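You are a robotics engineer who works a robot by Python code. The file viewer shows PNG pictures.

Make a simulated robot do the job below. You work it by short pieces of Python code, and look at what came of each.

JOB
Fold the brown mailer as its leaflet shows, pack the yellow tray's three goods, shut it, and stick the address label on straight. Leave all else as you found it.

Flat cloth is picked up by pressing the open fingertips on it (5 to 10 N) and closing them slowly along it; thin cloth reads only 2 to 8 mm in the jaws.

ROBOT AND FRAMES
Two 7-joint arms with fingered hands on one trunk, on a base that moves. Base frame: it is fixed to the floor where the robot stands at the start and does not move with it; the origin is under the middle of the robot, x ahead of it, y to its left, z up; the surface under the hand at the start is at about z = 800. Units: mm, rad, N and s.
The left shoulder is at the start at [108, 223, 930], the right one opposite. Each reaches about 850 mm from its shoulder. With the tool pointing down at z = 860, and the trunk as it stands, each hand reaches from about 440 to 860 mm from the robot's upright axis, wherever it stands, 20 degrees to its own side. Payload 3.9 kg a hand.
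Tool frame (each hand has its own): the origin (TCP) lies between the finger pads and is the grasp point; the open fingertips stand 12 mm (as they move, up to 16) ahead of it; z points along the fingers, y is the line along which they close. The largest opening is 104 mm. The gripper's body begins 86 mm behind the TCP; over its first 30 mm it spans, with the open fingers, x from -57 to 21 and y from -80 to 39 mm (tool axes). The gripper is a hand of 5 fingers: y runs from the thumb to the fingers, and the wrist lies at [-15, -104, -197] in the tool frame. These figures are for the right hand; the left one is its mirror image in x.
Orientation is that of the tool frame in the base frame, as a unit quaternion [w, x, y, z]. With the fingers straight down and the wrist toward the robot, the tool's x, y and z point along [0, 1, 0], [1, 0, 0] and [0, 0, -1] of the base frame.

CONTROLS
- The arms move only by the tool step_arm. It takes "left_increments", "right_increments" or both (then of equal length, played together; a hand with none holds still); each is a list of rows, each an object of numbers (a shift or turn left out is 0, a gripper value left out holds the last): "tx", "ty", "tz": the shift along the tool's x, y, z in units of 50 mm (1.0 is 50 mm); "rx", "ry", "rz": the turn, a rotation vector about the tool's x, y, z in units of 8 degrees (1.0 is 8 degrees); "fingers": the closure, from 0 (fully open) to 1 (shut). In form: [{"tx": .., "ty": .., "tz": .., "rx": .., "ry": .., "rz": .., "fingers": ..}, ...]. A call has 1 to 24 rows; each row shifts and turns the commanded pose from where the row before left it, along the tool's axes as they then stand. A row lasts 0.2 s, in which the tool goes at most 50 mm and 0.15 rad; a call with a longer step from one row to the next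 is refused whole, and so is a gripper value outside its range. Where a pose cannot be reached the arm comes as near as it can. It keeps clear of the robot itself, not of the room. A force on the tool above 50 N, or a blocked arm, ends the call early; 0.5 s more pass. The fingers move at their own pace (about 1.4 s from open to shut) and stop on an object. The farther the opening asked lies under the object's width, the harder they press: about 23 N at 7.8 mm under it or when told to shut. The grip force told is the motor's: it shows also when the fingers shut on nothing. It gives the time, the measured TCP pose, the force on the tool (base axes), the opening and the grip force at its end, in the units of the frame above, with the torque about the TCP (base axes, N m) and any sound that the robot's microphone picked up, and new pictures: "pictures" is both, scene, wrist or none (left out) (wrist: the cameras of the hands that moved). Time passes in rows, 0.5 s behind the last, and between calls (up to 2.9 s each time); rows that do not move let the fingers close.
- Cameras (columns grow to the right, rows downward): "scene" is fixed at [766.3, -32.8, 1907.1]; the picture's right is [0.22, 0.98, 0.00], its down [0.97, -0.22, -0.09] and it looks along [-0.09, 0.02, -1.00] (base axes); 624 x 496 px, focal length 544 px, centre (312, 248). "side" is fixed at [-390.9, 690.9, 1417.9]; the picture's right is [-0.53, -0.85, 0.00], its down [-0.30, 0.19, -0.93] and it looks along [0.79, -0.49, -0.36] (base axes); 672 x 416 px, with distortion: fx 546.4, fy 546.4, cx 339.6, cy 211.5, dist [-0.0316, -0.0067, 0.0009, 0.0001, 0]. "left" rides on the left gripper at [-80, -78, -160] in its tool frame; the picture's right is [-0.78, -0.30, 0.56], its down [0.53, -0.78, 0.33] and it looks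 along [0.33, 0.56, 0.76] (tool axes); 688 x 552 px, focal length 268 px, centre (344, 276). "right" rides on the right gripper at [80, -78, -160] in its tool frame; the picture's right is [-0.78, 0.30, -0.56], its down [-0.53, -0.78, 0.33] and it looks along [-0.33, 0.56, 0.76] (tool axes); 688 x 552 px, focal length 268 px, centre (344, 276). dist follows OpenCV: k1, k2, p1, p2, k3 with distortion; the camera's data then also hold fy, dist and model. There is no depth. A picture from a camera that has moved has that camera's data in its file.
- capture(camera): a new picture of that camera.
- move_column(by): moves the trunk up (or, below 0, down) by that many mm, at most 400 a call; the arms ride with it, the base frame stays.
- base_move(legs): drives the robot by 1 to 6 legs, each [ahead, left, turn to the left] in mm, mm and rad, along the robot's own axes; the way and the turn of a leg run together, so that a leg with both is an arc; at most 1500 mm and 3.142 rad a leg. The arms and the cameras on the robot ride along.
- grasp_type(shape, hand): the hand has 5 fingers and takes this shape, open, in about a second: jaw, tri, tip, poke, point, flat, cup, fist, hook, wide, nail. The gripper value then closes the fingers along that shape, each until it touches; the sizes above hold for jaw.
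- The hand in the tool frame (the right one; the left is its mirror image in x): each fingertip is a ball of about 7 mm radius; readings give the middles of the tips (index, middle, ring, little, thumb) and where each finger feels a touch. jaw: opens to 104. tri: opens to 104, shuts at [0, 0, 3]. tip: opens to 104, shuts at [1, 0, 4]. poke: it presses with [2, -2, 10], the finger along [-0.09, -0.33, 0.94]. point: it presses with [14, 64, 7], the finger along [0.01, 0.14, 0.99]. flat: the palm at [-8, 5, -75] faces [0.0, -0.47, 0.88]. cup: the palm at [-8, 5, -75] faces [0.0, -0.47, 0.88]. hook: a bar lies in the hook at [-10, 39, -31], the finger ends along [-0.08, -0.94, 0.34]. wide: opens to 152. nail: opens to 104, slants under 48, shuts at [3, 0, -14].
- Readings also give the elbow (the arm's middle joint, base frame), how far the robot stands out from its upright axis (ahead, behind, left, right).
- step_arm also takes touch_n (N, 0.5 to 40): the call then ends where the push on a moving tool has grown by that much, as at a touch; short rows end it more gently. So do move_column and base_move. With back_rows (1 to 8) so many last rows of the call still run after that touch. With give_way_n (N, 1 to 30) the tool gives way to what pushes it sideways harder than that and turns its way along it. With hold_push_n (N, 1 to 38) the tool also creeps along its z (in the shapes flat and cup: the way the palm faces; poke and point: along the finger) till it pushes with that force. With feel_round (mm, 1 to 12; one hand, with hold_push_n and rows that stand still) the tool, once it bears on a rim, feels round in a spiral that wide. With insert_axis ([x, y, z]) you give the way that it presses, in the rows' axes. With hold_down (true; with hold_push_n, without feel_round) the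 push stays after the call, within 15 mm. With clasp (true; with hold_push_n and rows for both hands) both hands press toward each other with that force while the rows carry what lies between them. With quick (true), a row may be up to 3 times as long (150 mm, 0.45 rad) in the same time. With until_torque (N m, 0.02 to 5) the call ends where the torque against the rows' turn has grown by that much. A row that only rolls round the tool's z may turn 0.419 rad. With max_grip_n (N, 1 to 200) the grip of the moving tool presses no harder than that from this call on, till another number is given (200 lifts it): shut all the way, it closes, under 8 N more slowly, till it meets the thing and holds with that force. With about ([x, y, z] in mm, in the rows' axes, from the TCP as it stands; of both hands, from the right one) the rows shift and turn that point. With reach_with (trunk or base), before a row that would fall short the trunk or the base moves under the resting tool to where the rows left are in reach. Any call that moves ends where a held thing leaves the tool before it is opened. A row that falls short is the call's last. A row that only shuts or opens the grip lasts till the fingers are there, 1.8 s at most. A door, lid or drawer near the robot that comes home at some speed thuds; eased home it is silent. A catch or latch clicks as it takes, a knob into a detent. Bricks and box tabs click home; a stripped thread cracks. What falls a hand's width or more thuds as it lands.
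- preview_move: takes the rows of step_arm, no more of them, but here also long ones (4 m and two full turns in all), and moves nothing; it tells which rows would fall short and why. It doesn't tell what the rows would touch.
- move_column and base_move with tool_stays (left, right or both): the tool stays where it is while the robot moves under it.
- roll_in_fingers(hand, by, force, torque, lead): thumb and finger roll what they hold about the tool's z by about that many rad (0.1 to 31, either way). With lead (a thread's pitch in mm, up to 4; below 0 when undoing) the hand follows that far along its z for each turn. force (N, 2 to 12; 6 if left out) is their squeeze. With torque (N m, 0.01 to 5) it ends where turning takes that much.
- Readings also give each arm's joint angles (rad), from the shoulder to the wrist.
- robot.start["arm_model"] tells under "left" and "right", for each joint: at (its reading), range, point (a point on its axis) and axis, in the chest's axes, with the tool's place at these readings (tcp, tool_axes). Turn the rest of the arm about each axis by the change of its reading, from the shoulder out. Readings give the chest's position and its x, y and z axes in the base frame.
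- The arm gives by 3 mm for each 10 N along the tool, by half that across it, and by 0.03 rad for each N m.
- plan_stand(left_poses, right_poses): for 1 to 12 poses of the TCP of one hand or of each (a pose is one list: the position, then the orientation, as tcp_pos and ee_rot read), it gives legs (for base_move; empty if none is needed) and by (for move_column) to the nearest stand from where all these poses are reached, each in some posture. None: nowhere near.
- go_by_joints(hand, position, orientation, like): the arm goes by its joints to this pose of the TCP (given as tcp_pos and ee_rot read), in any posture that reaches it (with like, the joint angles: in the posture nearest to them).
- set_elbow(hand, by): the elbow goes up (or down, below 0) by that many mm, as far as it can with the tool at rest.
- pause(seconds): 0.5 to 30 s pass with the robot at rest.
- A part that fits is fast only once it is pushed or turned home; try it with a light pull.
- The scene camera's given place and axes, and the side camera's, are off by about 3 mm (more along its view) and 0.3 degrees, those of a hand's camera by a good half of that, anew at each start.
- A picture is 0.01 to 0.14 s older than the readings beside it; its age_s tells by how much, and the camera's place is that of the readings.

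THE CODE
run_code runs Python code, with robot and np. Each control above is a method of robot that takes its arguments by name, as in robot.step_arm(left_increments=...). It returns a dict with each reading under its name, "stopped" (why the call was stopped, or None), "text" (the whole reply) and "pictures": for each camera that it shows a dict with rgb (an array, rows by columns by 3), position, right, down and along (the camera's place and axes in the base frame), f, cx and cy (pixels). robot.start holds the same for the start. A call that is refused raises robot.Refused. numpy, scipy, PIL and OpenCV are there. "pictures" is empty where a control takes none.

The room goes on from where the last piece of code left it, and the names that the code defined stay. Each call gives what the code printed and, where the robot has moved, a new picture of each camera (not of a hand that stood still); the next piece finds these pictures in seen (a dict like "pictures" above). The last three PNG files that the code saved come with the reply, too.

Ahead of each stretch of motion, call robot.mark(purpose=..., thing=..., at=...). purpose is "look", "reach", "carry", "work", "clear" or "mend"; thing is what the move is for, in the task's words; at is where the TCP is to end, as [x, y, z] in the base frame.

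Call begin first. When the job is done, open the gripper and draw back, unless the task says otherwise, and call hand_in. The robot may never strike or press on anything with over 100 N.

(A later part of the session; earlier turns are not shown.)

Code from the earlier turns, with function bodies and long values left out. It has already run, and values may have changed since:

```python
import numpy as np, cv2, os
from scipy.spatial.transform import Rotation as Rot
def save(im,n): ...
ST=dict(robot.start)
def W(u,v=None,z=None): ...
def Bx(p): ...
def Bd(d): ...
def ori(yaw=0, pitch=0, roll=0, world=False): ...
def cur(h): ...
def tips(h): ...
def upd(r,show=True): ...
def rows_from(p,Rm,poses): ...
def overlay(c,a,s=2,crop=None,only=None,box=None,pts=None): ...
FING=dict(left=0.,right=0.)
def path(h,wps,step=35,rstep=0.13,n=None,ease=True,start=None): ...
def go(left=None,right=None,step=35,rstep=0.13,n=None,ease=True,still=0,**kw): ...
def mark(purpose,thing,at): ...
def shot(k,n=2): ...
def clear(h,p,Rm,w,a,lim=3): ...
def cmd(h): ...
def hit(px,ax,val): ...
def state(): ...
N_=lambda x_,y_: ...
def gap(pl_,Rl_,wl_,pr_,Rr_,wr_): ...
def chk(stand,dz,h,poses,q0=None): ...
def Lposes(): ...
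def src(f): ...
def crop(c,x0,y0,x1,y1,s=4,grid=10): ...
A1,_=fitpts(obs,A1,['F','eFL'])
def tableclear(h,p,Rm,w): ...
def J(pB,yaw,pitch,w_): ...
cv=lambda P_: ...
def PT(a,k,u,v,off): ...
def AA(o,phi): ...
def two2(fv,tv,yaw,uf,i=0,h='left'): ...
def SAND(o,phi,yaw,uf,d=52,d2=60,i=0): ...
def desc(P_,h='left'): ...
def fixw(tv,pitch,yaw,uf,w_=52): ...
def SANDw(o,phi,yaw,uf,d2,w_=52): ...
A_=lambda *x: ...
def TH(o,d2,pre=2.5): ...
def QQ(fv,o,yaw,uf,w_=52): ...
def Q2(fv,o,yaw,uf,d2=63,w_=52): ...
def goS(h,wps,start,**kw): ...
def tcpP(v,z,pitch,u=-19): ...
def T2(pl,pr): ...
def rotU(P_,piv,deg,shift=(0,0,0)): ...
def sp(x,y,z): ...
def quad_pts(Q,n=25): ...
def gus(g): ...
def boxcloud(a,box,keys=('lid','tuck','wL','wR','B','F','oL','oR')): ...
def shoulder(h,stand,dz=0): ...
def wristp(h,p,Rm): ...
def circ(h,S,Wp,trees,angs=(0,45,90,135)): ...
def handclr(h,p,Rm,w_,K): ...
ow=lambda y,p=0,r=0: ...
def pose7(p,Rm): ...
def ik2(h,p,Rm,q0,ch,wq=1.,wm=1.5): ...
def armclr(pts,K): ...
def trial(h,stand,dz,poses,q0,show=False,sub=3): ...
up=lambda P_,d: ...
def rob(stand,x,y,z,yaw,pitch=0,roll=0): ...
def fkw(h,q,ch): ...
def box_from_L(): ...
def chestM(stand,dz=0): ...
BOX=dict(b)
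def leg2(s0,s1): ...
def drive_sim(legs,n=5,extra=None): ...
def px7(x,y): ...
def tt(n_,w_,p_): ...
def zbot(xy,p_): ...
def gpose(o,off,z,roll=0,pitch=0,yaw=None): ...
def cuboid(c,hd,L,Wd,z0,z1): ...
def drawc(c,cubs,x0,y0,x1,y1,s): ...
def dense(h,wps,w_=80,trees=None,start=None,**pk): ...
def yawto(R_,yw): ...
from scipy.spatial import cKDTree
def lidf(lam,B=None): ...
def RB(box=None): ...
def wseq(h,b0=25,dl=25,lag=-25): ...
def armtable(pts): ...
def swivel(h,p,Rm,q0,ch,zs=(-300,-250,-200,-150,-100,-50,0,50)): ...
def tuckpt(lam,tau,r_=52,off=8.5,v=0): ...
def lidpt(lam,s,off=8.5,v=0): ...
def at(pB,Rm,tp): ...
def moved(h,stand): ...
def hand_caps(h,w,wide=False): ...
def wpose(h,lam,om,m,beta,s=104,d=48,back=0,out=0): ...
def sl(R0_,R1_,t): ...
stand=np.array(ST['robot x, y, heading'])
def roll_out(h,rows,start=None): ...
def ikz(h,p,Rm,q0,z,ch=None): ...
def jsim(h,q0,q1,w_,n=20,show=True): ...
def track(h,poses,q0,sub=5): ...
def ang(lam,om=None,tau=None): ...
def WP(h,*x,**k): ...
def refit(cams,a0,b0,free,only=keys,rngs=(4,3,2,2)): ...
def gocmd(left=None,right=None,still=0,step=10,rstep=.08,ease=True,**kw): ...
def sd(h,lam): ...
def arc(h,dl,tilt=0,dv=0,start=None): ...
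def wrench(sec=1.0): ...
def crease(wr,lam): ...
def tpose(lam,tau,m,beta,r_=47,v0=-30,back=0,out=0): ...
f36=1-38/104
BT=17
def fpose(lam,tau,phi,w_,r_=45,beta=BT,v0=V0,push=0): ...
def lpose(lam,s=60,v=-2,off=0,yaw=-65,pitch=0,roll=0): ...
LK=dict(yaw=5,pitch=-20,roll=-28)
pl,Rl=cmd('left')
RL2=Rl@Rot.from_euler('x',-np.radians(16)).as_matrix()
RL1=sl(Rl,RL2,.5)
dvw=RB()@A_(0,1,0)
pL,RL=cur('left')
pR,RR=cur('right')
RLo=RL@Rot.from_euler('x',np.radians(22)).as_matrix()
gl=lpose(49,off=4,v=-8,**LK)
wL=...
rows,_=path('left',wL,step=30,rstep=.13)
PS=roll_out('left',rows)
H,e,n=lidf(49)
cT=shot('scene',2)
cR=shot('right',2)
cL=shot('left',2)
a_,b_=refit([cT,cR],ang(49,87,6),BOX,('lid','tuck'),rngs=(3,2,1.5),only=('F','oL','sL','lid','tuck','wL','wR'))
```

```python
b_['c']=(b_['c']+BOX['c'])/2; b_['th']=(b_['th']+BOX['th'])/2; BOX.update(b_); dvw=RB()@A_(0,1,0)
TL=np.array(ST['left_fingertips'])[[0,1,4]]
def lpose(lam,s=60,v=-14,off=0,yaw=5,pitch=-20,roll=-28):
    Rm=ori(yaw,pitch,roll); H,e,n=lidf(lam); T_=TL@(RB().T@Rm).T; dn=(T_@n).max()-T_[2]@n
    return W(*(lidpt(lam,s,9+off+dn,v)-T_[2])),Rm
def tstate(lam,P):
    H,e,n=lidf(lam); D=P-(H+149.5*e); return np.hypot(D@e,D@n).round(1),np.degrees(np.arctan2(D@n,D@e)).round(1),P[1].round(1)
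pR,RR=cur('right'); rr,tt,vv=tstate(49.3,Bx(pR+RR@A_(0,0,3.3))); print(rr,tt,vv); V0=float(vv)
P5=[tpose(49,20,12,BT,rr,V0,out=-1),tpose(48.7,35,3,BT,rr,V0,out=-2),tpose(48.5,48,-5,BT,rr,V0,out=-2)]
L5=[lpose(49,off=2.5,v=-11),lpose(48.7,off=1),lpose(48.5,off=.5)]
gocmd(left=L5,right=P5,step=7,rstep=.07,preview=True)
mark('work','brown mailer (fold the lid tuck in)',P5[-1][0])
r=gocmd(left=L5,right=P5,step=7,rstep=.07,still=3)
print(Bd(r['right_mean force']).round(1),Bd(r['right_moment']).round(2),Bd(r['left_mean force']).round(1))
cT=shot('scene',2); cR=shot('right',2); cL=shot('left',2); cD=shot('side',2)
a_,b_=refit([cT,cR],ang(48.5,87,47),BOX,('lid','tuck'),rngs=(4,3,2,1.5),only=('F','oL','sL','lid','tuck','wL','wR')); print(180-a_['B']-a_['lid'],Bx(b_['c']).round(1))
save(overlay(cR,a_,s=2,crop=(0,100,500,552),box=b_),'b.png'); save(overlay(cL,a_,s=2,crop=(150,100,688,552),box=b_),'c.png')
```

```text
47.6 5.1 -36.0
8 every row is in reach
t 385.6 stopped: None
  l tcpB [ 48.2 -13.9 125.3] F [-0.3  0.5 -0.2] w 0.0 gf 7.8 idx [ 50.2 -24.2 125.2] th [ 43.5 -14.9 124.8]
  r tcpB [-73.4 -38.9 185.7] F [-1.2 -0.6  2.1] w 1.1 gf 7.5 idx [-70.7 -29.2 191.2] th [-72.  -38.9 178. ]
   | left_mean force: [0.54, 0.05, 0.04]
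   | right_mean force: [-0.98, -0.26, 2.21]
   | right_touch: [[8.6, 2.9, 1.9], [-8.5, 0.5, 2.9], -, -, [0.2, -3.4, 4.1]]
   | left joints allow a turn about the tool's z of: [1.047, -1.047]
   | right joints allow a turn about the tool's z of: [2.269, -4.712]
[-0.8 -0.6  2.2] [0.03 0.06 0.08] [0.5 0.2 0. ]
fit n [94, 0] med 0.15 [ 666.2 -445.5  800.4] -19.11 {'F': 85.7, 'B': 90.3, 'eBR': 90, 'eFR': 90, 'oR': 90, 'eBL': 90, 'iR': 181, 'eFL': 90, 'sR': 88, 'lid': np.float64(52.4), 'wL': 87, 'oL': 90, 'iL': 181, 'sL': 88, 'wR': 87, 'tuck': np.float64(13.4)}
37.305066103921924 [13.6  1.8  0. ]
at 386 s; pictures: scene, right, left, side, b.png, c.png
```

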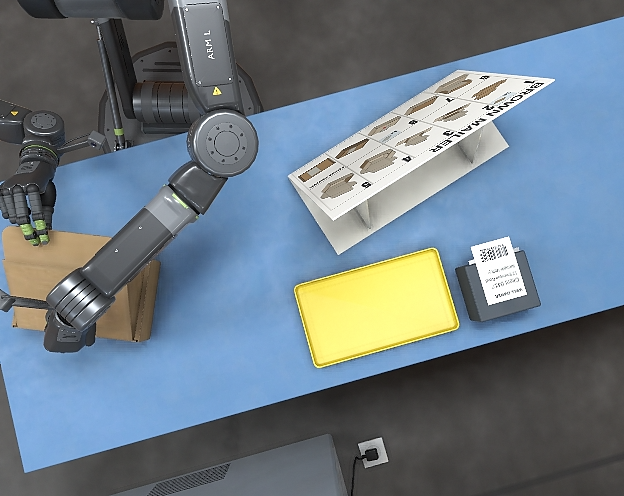

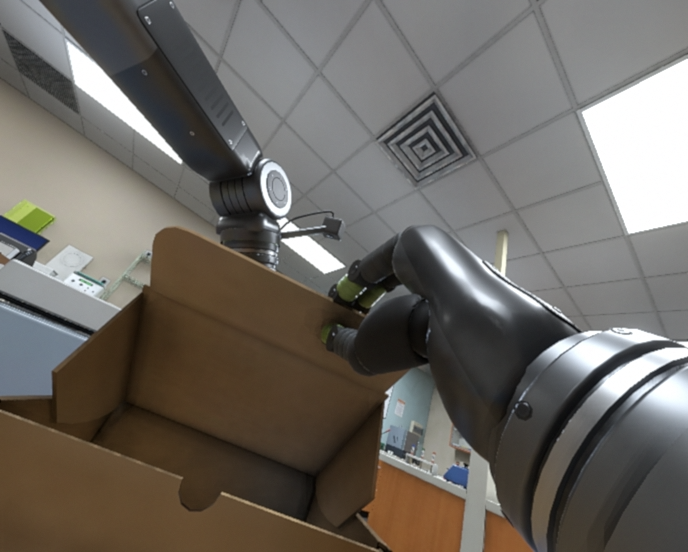

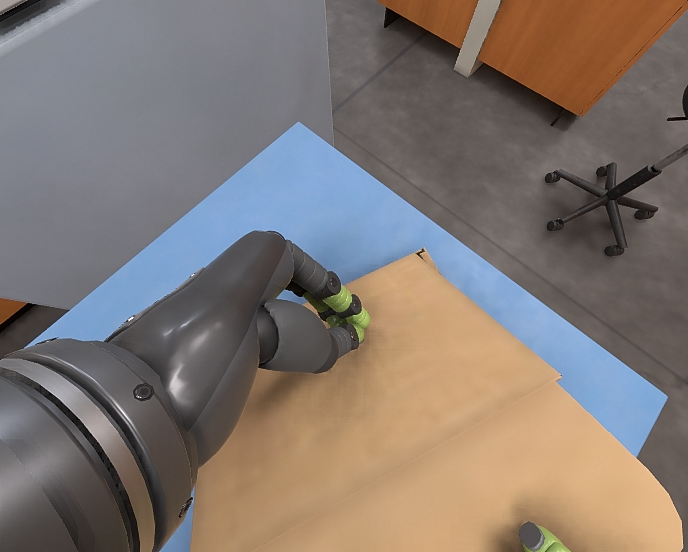

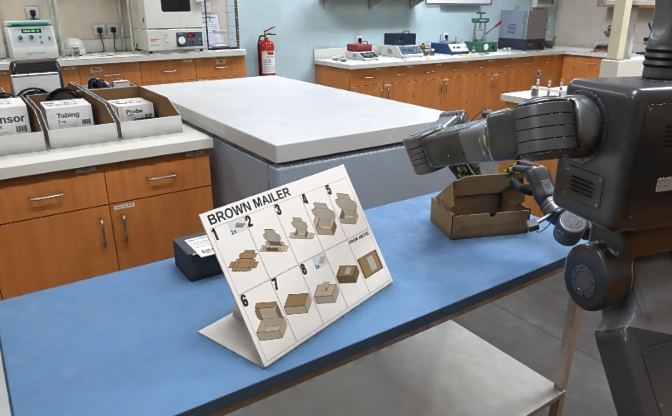

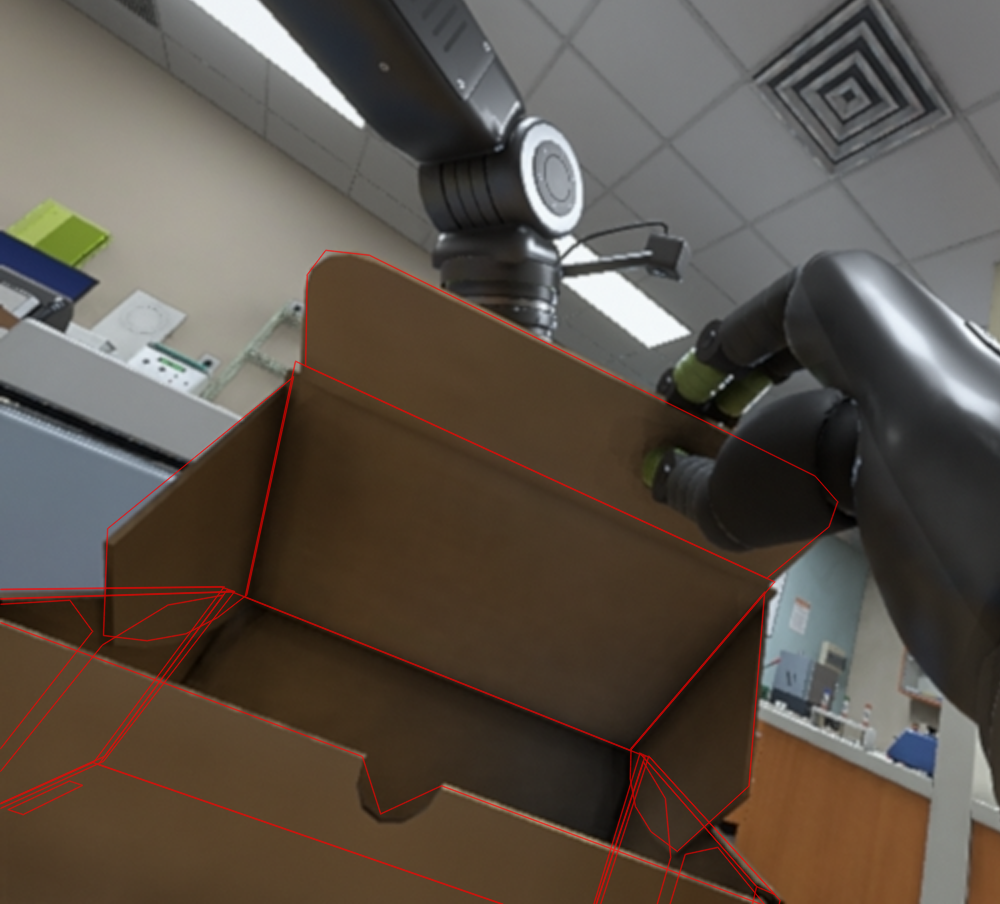

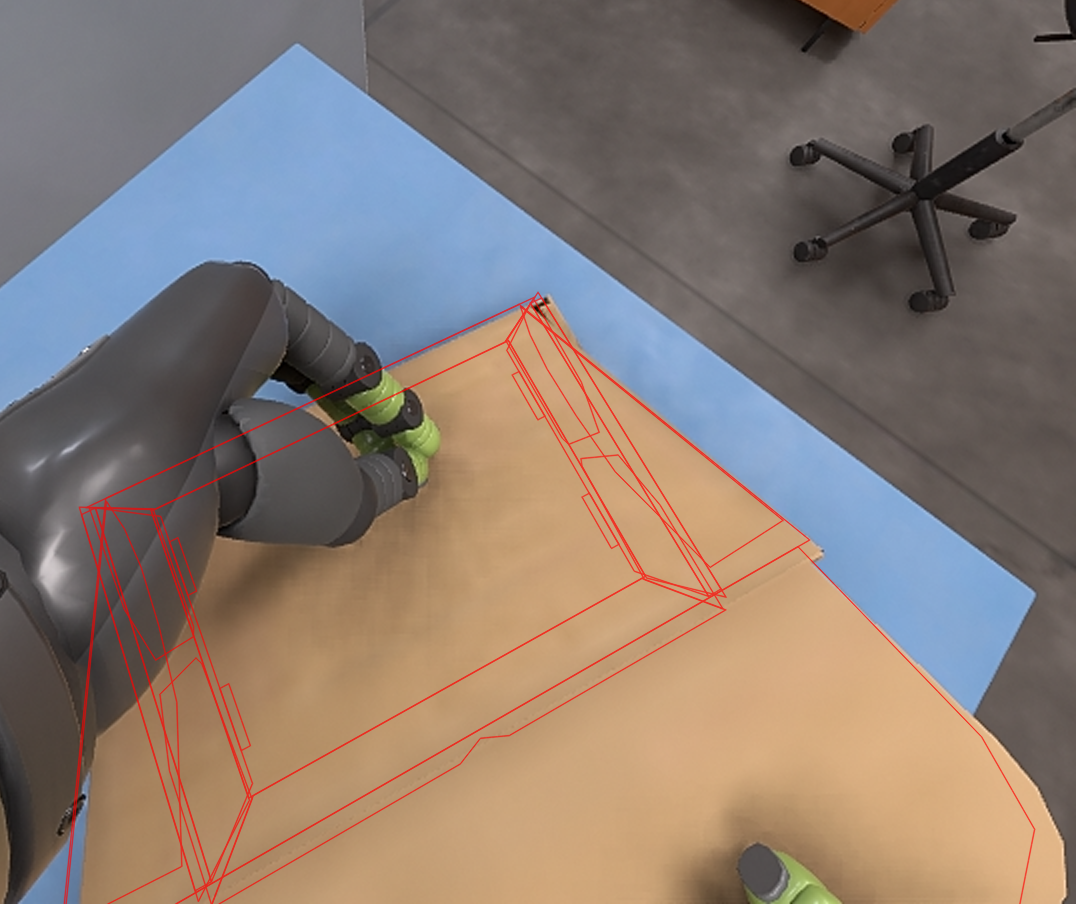

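```python
a_,b_=refit([cT,cR,cD],ang(37.3,87,13.4),b_,('B','lid','tuck'),rngs=(2.5,2,1.5),only=('F','oL','sL','lid','tuck','wL','wR'))
BOX.update(b_); dvw=RB()@A_(0,1,0); duw=RB()@A_(1,0,0); lamN=180-a_['B']-a_['lid']; tau0=float(a_['tuck']); A1['B']=90.3; A1.update(ang(lamN,87,tau0)); KB=cKDTree(boxcloud(A1,BOX))
pR,RR=cur('right'); print(lamN,tstate(lamN,Bx(pR+RR@A_(0,0,3.3))))
state()
def bpose(u,z,v,yaw=3,pitch=-18,roll=-32):
    Rm=ori(yaw,pitch,roll); return W(u,v,z)-Rm@TL[2],Rm
for pitch,roll in ((-18,-32),(-12,-32),(-25,-32),(-18,-40)):
    g=bpose(87,63,-32,pitch=pitch,roll=roll); print(pitch,roll,clear('left',*g,0,A1,lim=9),trial('left',stand,0,[cur('left'),bpose(95,95,-28,pitch=pitch,roll=roll),bpose(95,63,-32,pitch=pitch,roll=roll)],ST['left_joint angles']))
```

```text
fit n [96, 0, 75] med 0.15 [ 665.1 -445.5  800.4] -19.31 {'F': 85.7, 'B': np.float64(89.2), 'eBR': 90, 'eFR': 90, 'oR': 90, 'eBL': 90, 'iR': 181, 'eFL': 90, 'sR': 88, 'lid': np.float64(53.8), 'wL': 87, 'oL': 90, 'iL': 181, 'sL': 88, 'wR': 87, 'tuck': np.float64(13.1)}
36.99475135767591 (np.float64(46.2), np.float64(9.9), np.float64(-35.9))
left tcp [ 34.9 -16.8 125.3] yaw -7.3 pitch -17.7 roll -28.0 [array([ 37., -27., 125.]), array([ 38., -11., 117.]), array([ 51.,  36., 169.]), array([ 51.,  48., 169.]), array([ 30., -18., 125.])]
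right tcp [-87.6 -36.7 185.7] yaw 10.6 pitch 84.3 roll 0.4 [array([-85., -27., 191.]), array([-81., -45., 191.]), array([-145.,  -78.,  189.]), array([-146.,  -91.,  187.]), array([-86., -37., 178.])]
-18 -32 {'thP/B': -3, 'th/B': -5, 'thP/lid': -3, 'th/lid': -5} [4.03, 0.23, 0.14, 151.0, 45.0]
-12 -32 {'thP/B': -4, 'th/B': -6, 'thP/lid': -5, 'th/lid': -6} [0.02, 0.41, 0.55, 151.0, 33.0]
-25 -32 {'thP/B': -1, 'th/B': -3, 'thP/lid': -1, 'th/lid': -3} [21.32, 0.23, 0.13, 151.0, 50.0]
-18 -40 {'thP/B': -4, 'th/B': -5, 'thP/lid': -5, 'th/lid': -5} [5.36, 0.26, 0.13, 151.0, 35.0]
at 386 s; pictures: none, as the robot has not moved
```

```python
BK=dict(yaw=3,pitch=-13,roll=-30)
for u in (88,91,94,97,100): print(u,clear('left',*bpose(u,65,-28,**BK),0,A1,lim=6))
wB=[bpose(70,108,-22,**BK),bpose(96,88,-27,**BK),bpose(99,66,-28,**BK)]
rows,_=path('left',wB,step=20); PS=roll_out('left',rows)
for a in PS: print(Bx(a[0]).round(),clear('left',a[0],a[1],0,A1,lim=12),gap(a[0],a[1],0,pR,RR,2)[0])
print(robot.preview_move(left_increments=rows)['text'].split('\n')[0])
trial('left',stand,0,[cur('left')]+wB,ST['left_joint angles'],show=True)
```

```text
88 {'thP/B': -1, 'th/B': -4, 'thP/lid': -2, 'th/lid': -4}
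91 {'thP/B': 0, 'th/B': -2, 'thP/lid': 0, 'th/lid': -2}
94 {'thP/B': 1, 'th/B': 1, 'thP/lid': 1, 'th/lid': 1}
97 {'thP/B': 3, 'th/B': 4, 'thP/lid': 3, 'th/lid': 4}
100 {'thP/B': 6, 'thP/lid': 6}
[ 45. -17. 122.] {'mid/lid': 7, 'th/lid': 6} 101.0
[ 63. -19. 115.] {'th/lid': 11} 116.0
[ 80. -22. 106.] {} 124.4
[ 97. -25.  94.] {} 134.6
[103. -27.  78.] {'th/B': 10, 'th/lid': 10} 134.9
[104. -27.  67.] {'thP/B': 6, 'th/B': 6, 'thP/lid': 6, 'th/lid': 6} 131.8
every row is in reach
   [ 692. -473.  926.] 0.0 [ 1.2  0.2 -1.2  1.   1.3 -1.1  0.7] elbow [ 515. -110. 1114.] [np.float64(151.0), np.float64(89.0)]
   [ 729. -490.  909.] 0.0 [ 1.2  0.2 -1.2  0.9  1.3 -0.9  0.7] elbow [ 510. -128. 1104.] [np.float64(154.0), np.float64(70.0)]
   [ 751. -503.  889.] 0.0 [ 1.2  0.  -1.2  0.6  1.3 -0.9  0.5] elbow [ 503. -175. 1109.] [np.float64(172.0), np.float64(57.0)]
   [ 754. -505.  867.] 0.0 [ 1.2 -0.  -1.2  0.5  1.4 -0.8  0.4] elbow [ 495. -194. 1105.] [np.float64(207.0), np.float64(41.0)]
at 386 s; pictures: scene, side
```

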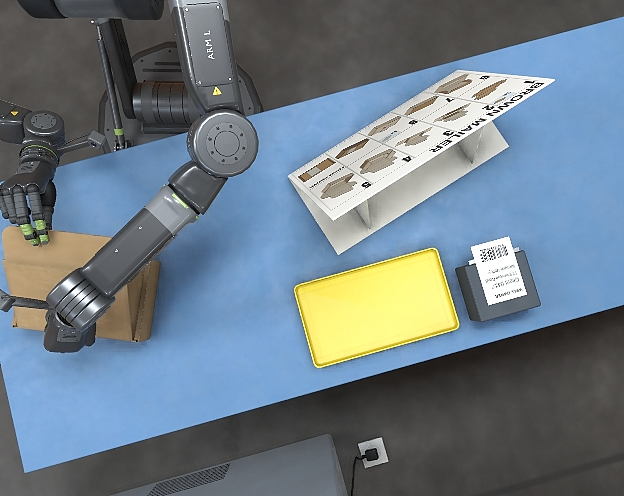

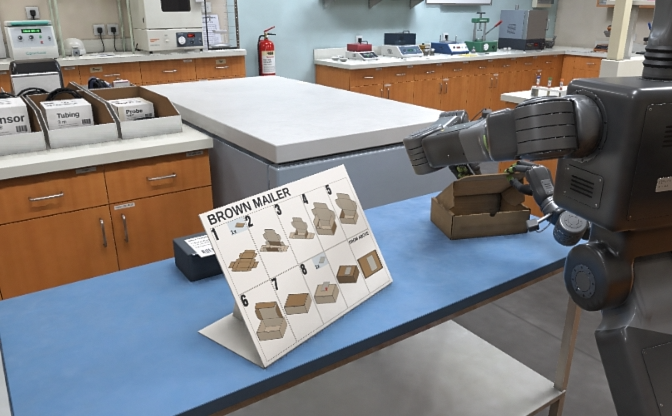

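```python
wB=[bpose(70,108,-22,**BK),bpose(95,88,-27,**BK),bpose(97,67,-29,**BK),bpose(92,65,-30,**BK),bpose(86,65,-30,**BK)]
rows,_=path('left',wB[:3],step=20); rows+=rows_from(*wB[2],wB[3:])+[{'tz':0.}]*3
mark('work','brown mailer (brace the back wall)',wB[-1][0])
r=upd(robot.step_arm(left_increments=rows,right_increments=[{'tz':0.}]*len(rows),max_grip_n=18))
def rep(r):
    for h in('left','right'):
        if h+'_mean force' in r: print(h,'F',Bd(r[h+'_mean force']).round(1),'M',Bd(r[h+'_moment']).round(2))
rep(r)
def look(lam,tau,free=('lid','tuck'),rngs=(4,3,2,1.5),b0=None,pics=True):
    global cT,cR,cL,cD,a_,b_
    cT=shot('scene',2); cR=shot('right',2); cL=shot('left',2); cD=shot('side',2)
    a_,b_=refit([cT,cR,cD],ang(lam,87,tau),b0 or BOX,free,rngs=rngs,only=('F','oL','sL','lid','tuck','wL','wR')); print('lam',round(180-a_['B']-a_['lid'],1),'tau',round(a_['tuck'],1),'shift',Bx(b_['c']).round(1),np.degrees(b_['th']-BOX['th']).round(1))
    if pics: save(overlay(cR,a_,s=2,crop=(0,100,500,552),box=b_),'b.png'); save(overlay(cD,a_,s=6,crop=(410,140,570,260),box=b_),'c.png')
look(38,18)
```

```text
t 388.1 stopped: None
  l tcpB [ 91.1 -27.7  66.5] F [ 2.1 -0.5  0.6] w 0.0 gf 18.1 idx [ 94.3 -37.4  67.1] th [ 89.4 -27.4  65.8]
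  r tcpB [-87.4 -36.7 185.6] F [-2.1  0.4  1.4] w 0.0 gf 18.0 idx [-85.  -27.2 191.1] th [-86.  -36.8 177.9]
   | left_mean force: [0.97, -0.84, 0.37]
   | right_mean force: [-1.35, 0.74, 1.14]
   | right_touch: [[8.4, 1.6, 3.2], [-7.7, 0.2, 1.7], -, -, [0.7, -2.8, 4.4]]
   | left joints allow a turn about the tool's z of: [0.349, -0.698]
   | right joints allow a turn about the tool's z of: [2.269, -4.712]
left F [ 1.2 -0.5  0.4] M [-0.01 -0.01 -0.02]
right F [-1.5  0.3  1.1] M [ 0.01  0.1  -0.04]
fit n [104, 0, 78] med 0.21 [ 666.5 -445.5  800.4] -19.02 {'F': 85.7, 'B': 90.3, 'eBR': 90, 'eFR': 90, 'oR': 90, 'eBL': 90, 'iR': 181, 'eFL': 90, 'sR': 88, 'lid': np.float64(52.6), 'wL': 87, 'oL': 90, 'iL': 181, 'sL': 88, 'wR': 87, 'tuck': np.float64(12.6)}
lam 37.1 tau 12.6 shift [1.3 0.4 0. ] 0.3
at 388 s; pictures: scene, right, left, side, b.png, c.png
```

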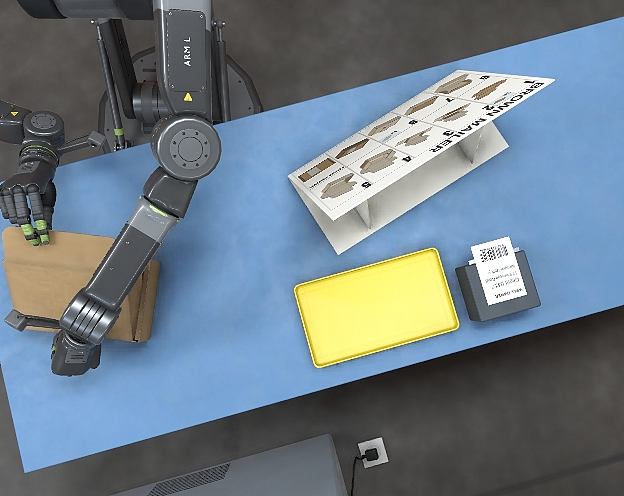

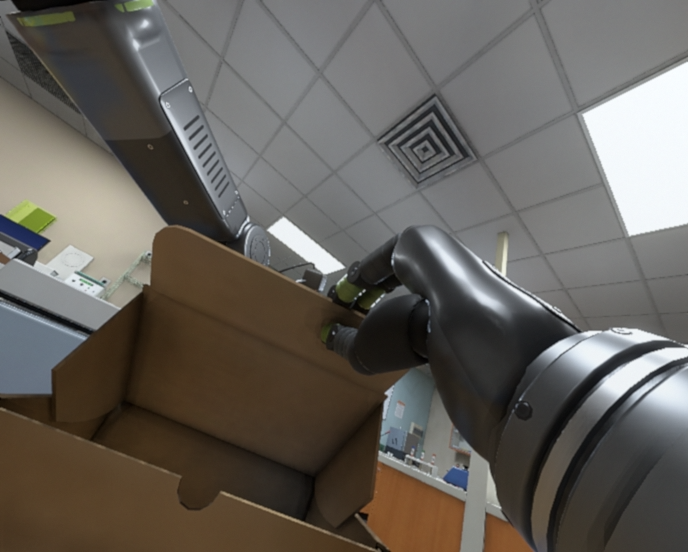

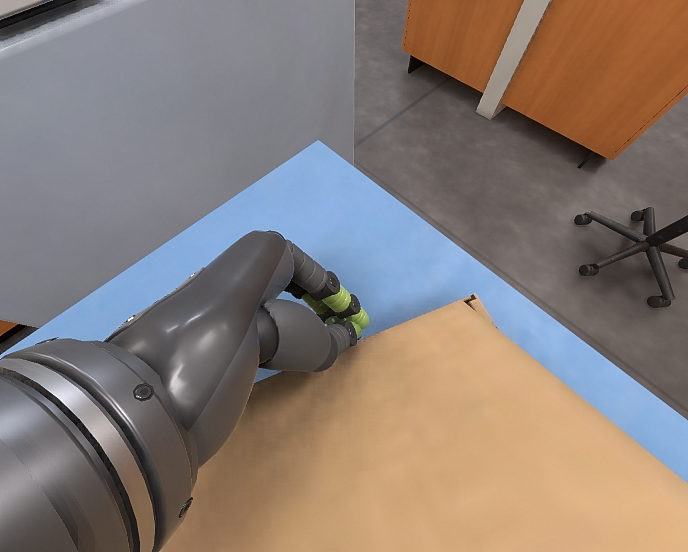

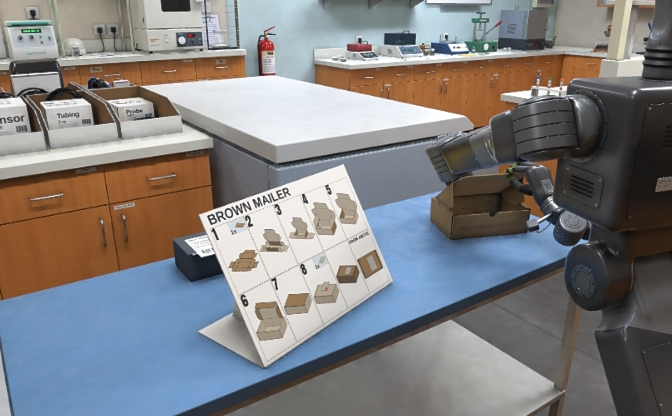

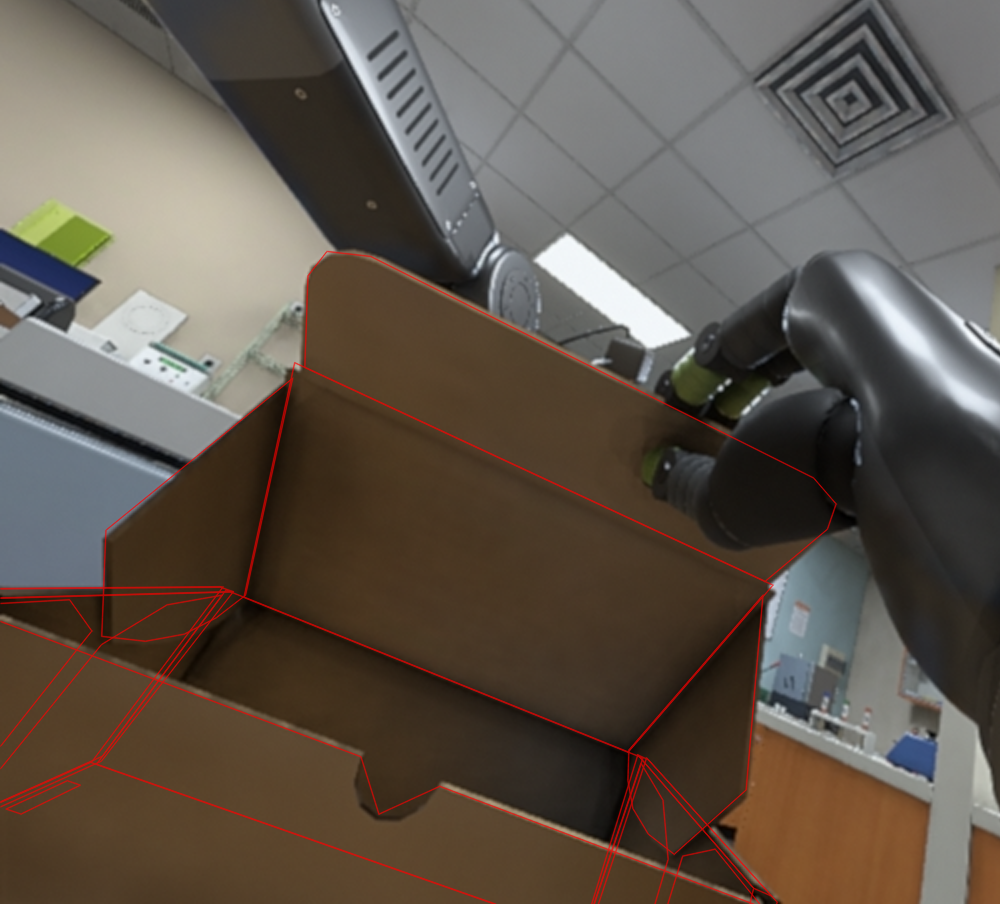

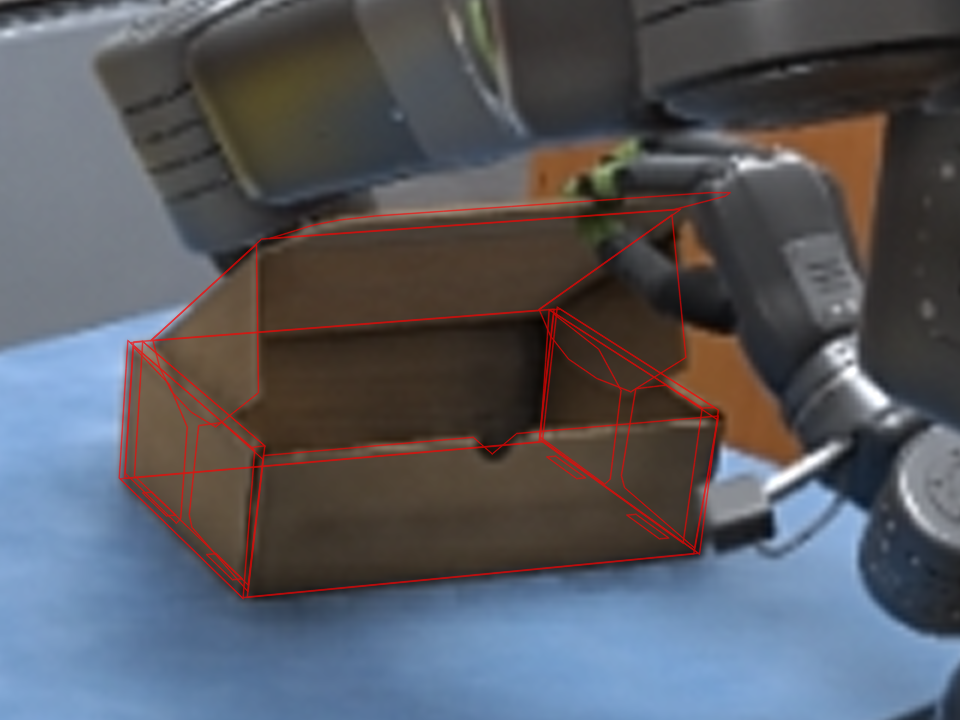

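```python
BOX.update(b_); dvw=RB()@A_(0,1,0); duw=RB()@A_(1,0,0)
pR,RR=cur('right'); rr,tt,vv=tstate(37.1,Bx(pR+RR@A_(0,0,3.3))); print(rr,tt,vv); V0=float(vv)
def sh(g,du=0,dz=0,dv=0): return (g[0]+du*duw+dv*dvw+[0,0,dz],)+tuple(g[1:])
P6=[sh(tpose(37.1,15,19,BT,rr,V0),2,-2),sh(tpose(37,25,12,BT,rr,V0),3,-3),sh(tpose(37,36,2,BT,rr,V0),3,-3)]
cl=cmd('left'); L6=[sh(cl,-4.5),sh(cl,-6),sh(cl,-6)]
print([tableclear('right',*g,2) for g in P6],[Bx(g[0]+g[1]@A_(-15,-104,-197)).round() for g in P6])
gocmd(left=L6,right=P6,step=4,rstep=.05,preview=True)
mark('work','brown mailer (fold the lid tuck in)',P6[-1][0])
r=gocmd(left=L6,right=P6,step=4,rstep=.05,still=3); rep(r)
look(36.5,36)
```

```text
47.3 11.2 -35.8
[('wrist', 43.9), ('wrist', 25.4), ('wrist', 15.8)] [array([-280.,  -96.,   83.]), array([-275., -101.,   65.]), array([-273., -108.,   54.])]
9 every row is in reach
t 390.6 stopped: None
  l tcpB [ 84.5 -29.4  68.6] F [ 9.7 -0.   0.2] w 0.0 gf 18.0 idx [ 88.1 -39.5  68.9] th [ 89.8 -29.7  68.4]
  r tcpB [-96.3 -37.7 166.3] F [-12.8  -2.9   8.1] w 0.0 gf 17.9 idx [-96.3 -24.7 173.4] th [-94.4 -36.1 159.6]
   | left_mean force: [9.72, -3.16, 0.21]
   | right_mean force: [-12.61, 2.01, 7.91]
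   | right_touch: [[12.2, 1.6, 2.9], [-6.7, 1.4, 1.8], -, -, [0.7, -2.8, 3.1]]
   | left joints allow a turn about the tool's z of: [0.524, -0.698]
   | right joints allow a turn about the tool's z of: [1.92, -4.538]
left F [10.2  0.2  0.2] M [ 0.    0.   -0.06]
right F [-12.6  -2.2   7.9] M [0.15 0.05 0.02]
fit n [114, 0, 86] med 0.23 [ 667.9 -446.2  800.4] -18.5 {'F': 85.7, 'B': 90.3, 'eBR': 90, 'eFR': 90, 'oR': 90, 'eBL': 90, 'iR': 181, 'eFL': 90, 'sR': 88, 'lid': np.float64(57.8), 'wL': 87, 'oL': 90, 'iL': 181, 'sL': 88, 'wR': 87, 'tuck': np.float64(15.4)}
lam 31.9 tau 15.4 shift [ 1.6 -0.2  0. ] 0.5
at 391 s; pictures: scene, right, left, side, b.png, c.png
```

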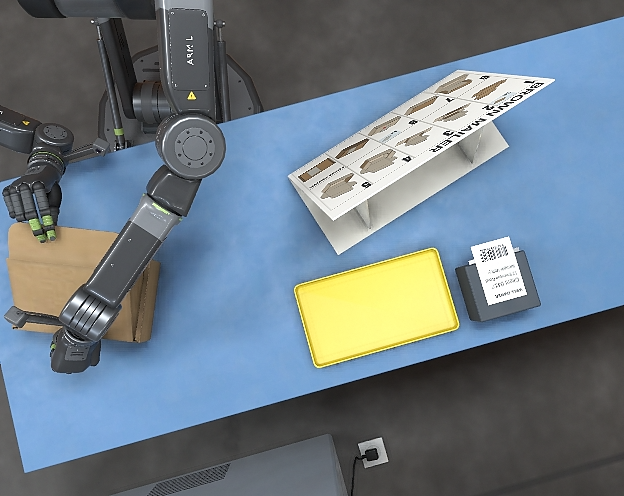

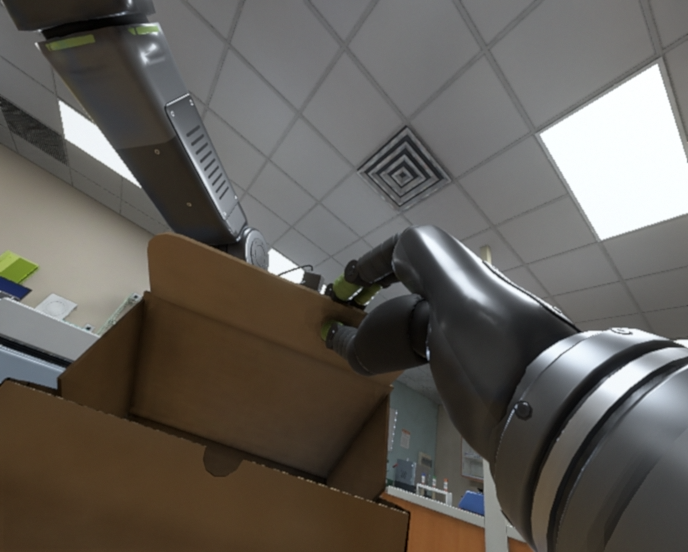

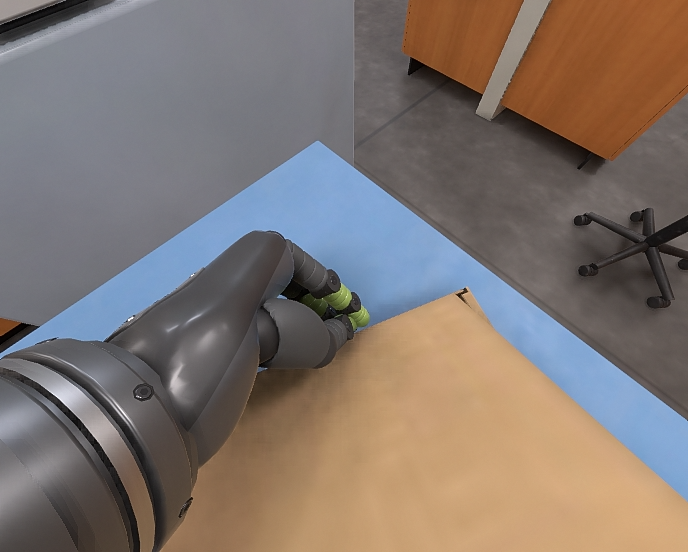

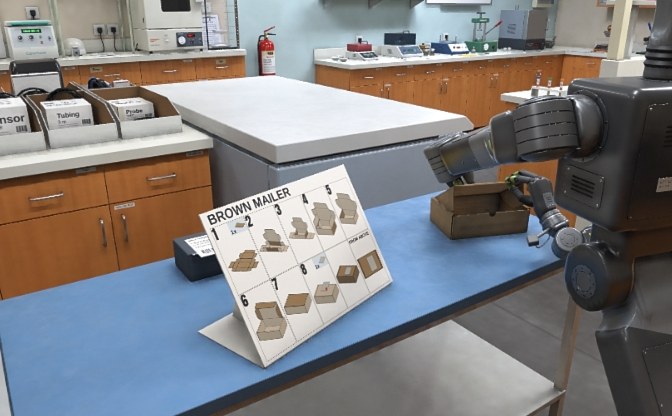

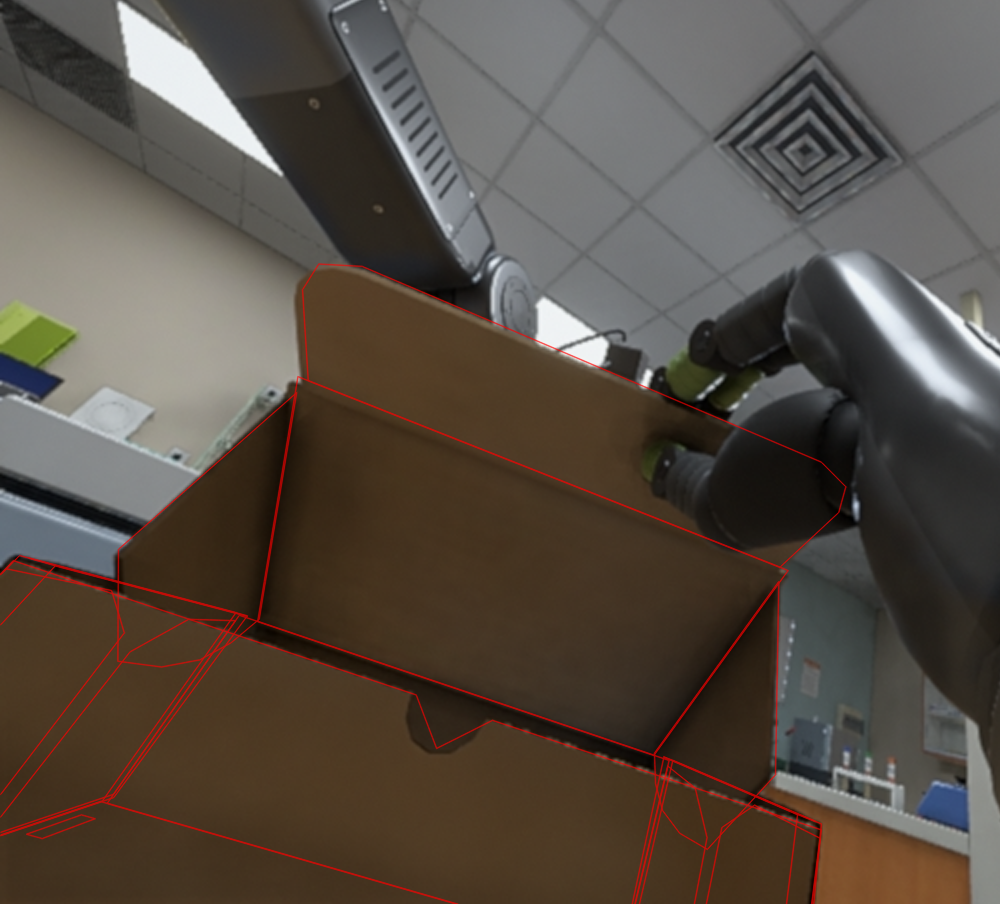

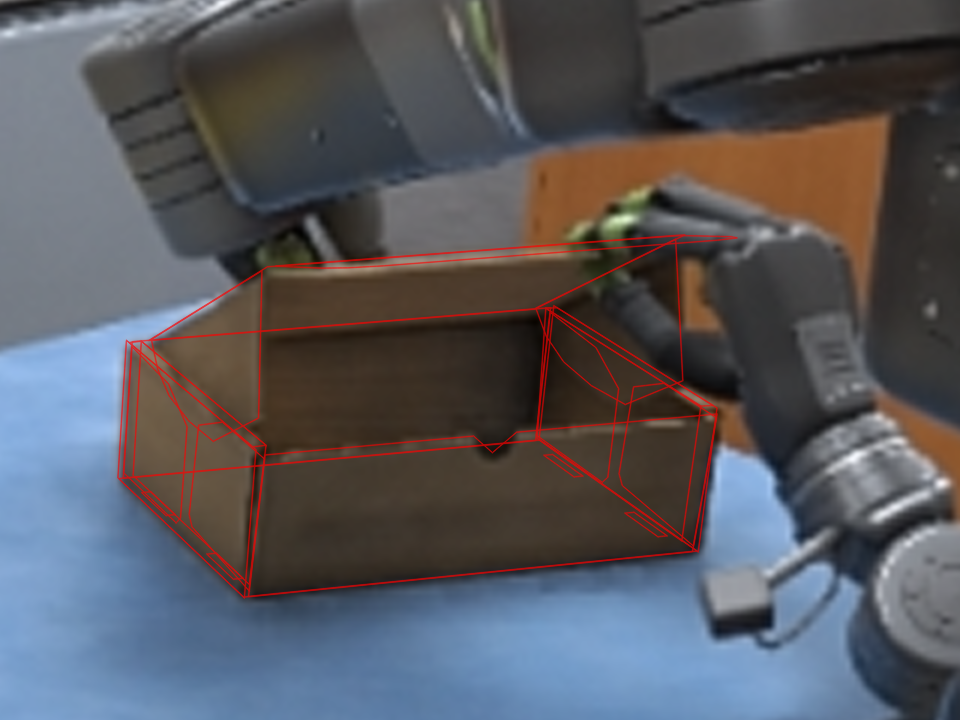

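```python
BOX.update(b_); dvw=RB()@A_(0,1,0); duw=RB()@A_(1,0,0)
cl=cmd('left'); cr=cmd('right'); print(Bx(cl[0]).round(1),Bx(cur('left')[0]).round(1),Bx(cr[0]).round(1),Bx(cur('right')[0]).round(1))
L7=rows_from(*cl,[sh(cl,-x) for x in (1,2,3,4)])+[{'tz':0.}]*3
R7=rows_from(*cr,[sh(cr,x,-.3*x) for x in (.6,1.2,1.8,2.4)])+[{'tz':0.}]*3
mark('work','brown mailer (fold the lid tuck in)',sh(cr,2.4,-.7)[0])
r=upd(robot.step_arm(left_increments=L7,right_increments=R7)); rep(r)
look(36,35,rngs=(6,4,3,2,1.5))
```

```text
[ 81.4 -29.1  66.6] [ 82.7 -30.   68.6] [-92.3 -36.1 162.5] [-98.1 -36.7 166.3]
t 392.5 stopped: None
  l tcpB [ 81.  -29.6  71. ] F [13.5 -1.1  3.1] w 0.0 gf 18.1 idx [ 84.4 -39.7  71.3] th [ 89.2 -28.8  71.1]
  r tcpB [-94.7 -36.4 165.3] F [-14.8   0.5   7.7] w 1.7 gf 17.5 idx [-93.4 -25.9 174.4] th [-94.  -35.9 161.3]
   | left_mean force: [12.68, -6.22, 1.62]
   | left_touch: [-, [10.1, 0.9, 2.7], -, -, -]
   | right_mean force: [-14.51, 4.5, 8.48]
   | right_touch: [[10.8, 3.6, 3.2], [-14.0, 2.3, 3.7], -, -, [1.4, 0.4, 3.4]]
   | left joints allow a turn about the tool's z of: [0.524, -0.698]
   | right joints allow a turn about the tool's z of: [1.92, -1.396]
left F [14.  -1.9  1.6] M [-0.02 -0.1  -0.07]
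right F [-15.2  -0.3   8.5] M [0.   0.02 0.11]
fit n [113, 0, 84] med 0.21 [ 668.  -446.1  800.4] -18.55 {'F': 85.7, 'B': 90.3, 'eBR': 90, 'eFR': 90, 'oR': 90, 'eBL': 90, 'iR': 181, 'eFL': 90, 'sR': 88, 'lid': np.float64(57.5), 'wL': 87, 'oL': 90, 'iL': 181, 'sL': 88, 'wR': 87, 'tuck': np.float64(15.4)}
lam 32.2 tau 15.4 shift [0.1 0.1 0. ] -0.0
at 393 s; pictures: scene, right, side, b.png, c.png
```

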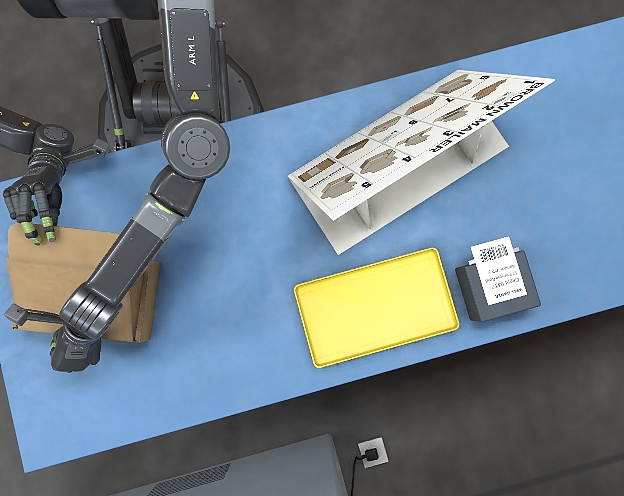

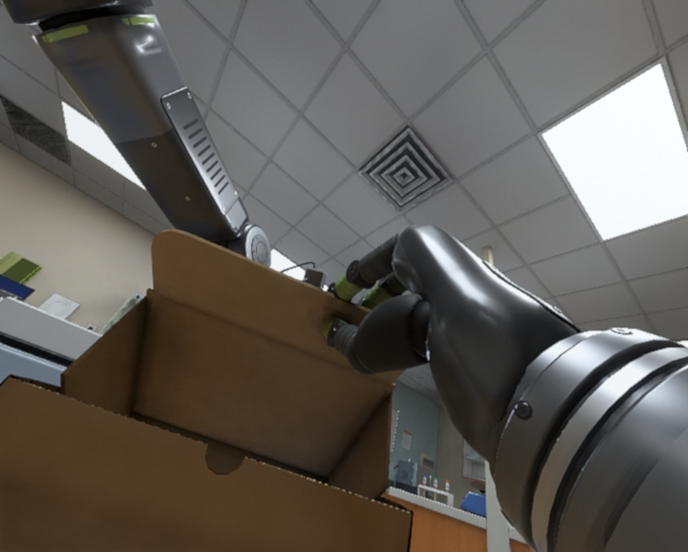

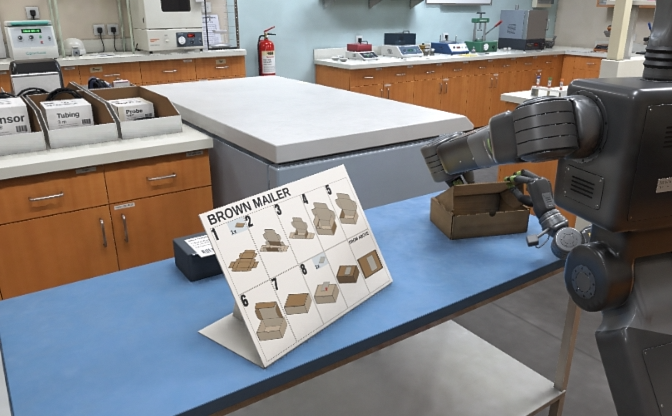

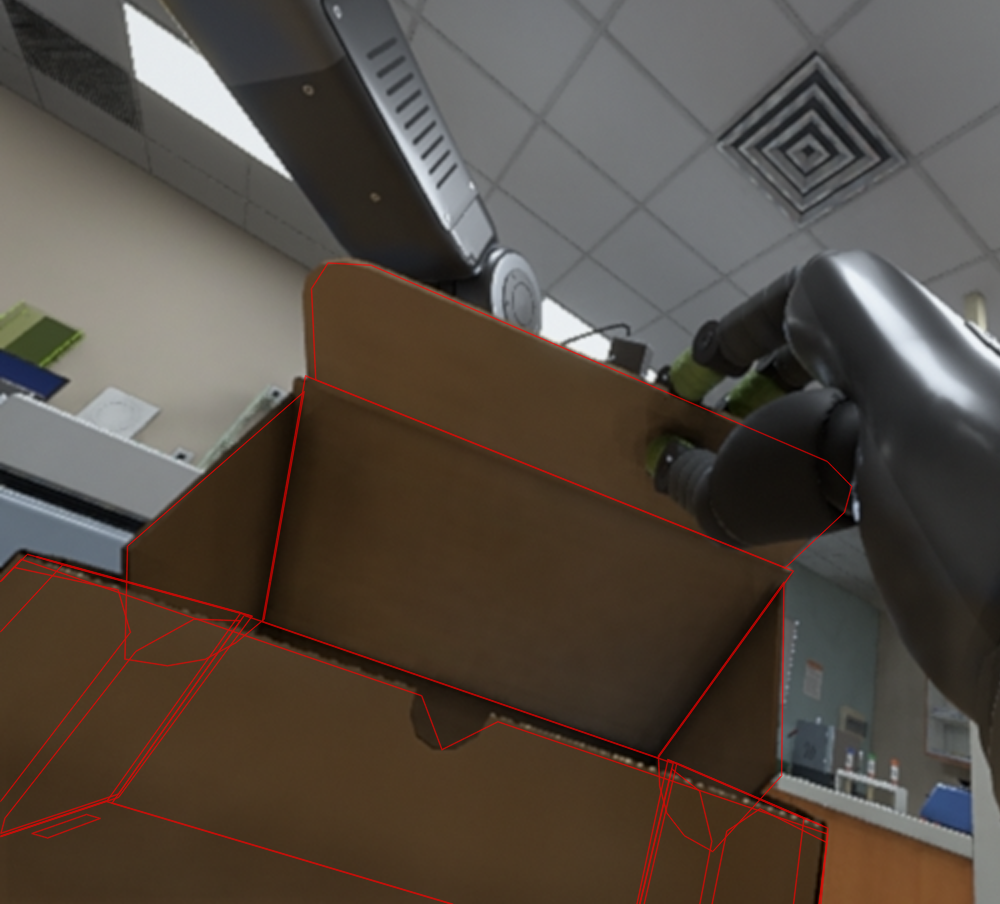

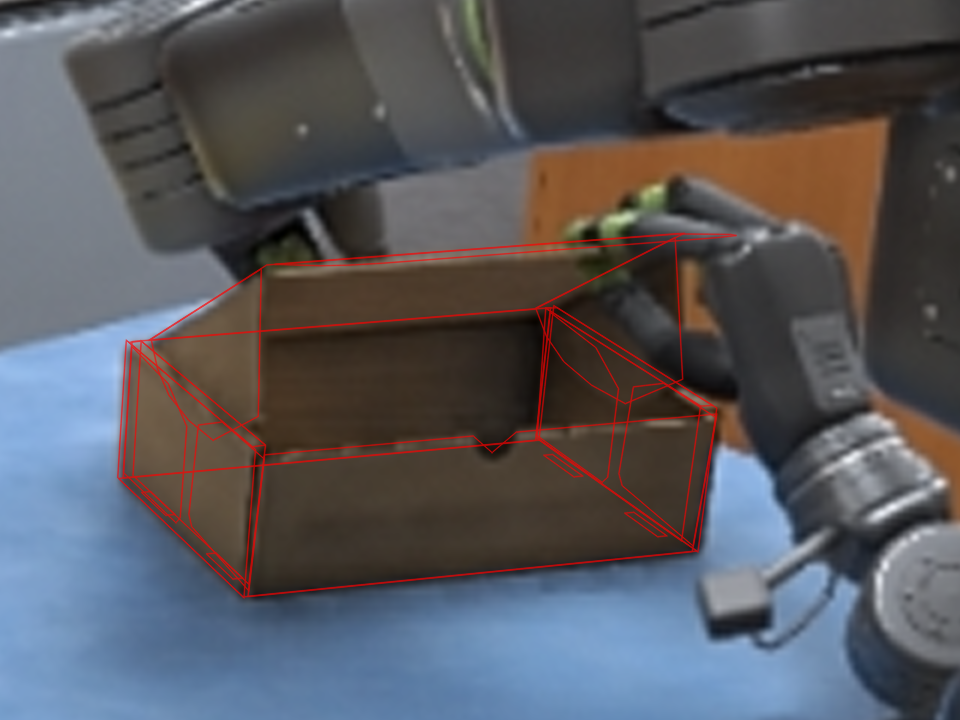

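```python
BOX.update(b_); dvw=RB()@A_(0,1,0); duw=RB()@A_(1,0,0)
pR,RR=cur('right'); T_=tips('right'); Pm=Bx((T_[4]*2+T_[0]+T_[1])/4); print(tstate(32.2,Pm),tstate(32.2,Bx(pR+RR@A_(0,0,3.3))))
state(); cl=cmd('left'); cr=cmd('right'); print(Bx(cl[0]).round(1),Bx(cr[0]).round(1),ST['right_joint angles'])
rr=46.; V0=-36.5
def tp2(lam,tau,phi,**k): return tpose(lam,tau,phi-(180-lam+tau),BT,rr,V0,**k)
P8=[tp2(33.5,13,181),tp2(41,16,182),sh(tp2(47.5,24,185),1,-1),sh(tp2(48.5,36,189),2,-2)]
L8=[sh(cl,6),sh(cl,6.5),sh(cl,5.5),sh(cl,4)]
print([tableclear('right',*g,2) for g in P8],[Bx(g[0]).round() for g in P8])
print(clear('left',*sh(cl,10),0,ang(49,87,30),lim=8))
gocmd(left=L8,right=P8,step=7,rstep=.05,preview=True)
```

```text
(np.float64(43.8), np.float64(15.0), np.float64(-36.8)) (np.float64(42.7), np.float64(16.8), np.float64(-35.6))
left tcp [ 80.9 -29.6  71. ] yaw -4.4 pitch -10.6 roll -30.0 [array([ 84., -40.,  71.]), array([ 83., -21.,  62.]), array([ 88.,  25., 115.]), array([ 88.,  37., 114.]), array([ 89., -29.,  71.])]
right tcp [-94.8 -36.5 165.3] yaw -139.6 pitch 88.1 roll 0.8 [array([-94., -26., 174.]), array([-87., -49., 171.]), array([-150.,  -79.,  159.]), array([-152.,  -92.,  157.]), array([-94., -36., 161.])]
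[ 77.4 -29.4  66.6] [-90.  -35.8 161.7] [0.482, 0.485, -1.395, 1.644, -1.824, -1.344, 2.157]
[('wrist', 22.7), ('wrist', 34.8), ('wrist', 34.8), ('wrist', 15.8)] [array([-95., -37., 173.]), array([-82., -37., 192.]), array([-69., -37., 202.]), array([-69., -37., 194.])]
{'thP/B': 0, 'th/B': -8, 'thB/lid': 7, 'thP/lid': -7, 'th/lid': -8}
11 every row is in reach
at 393 s; pictures: scene, side
```

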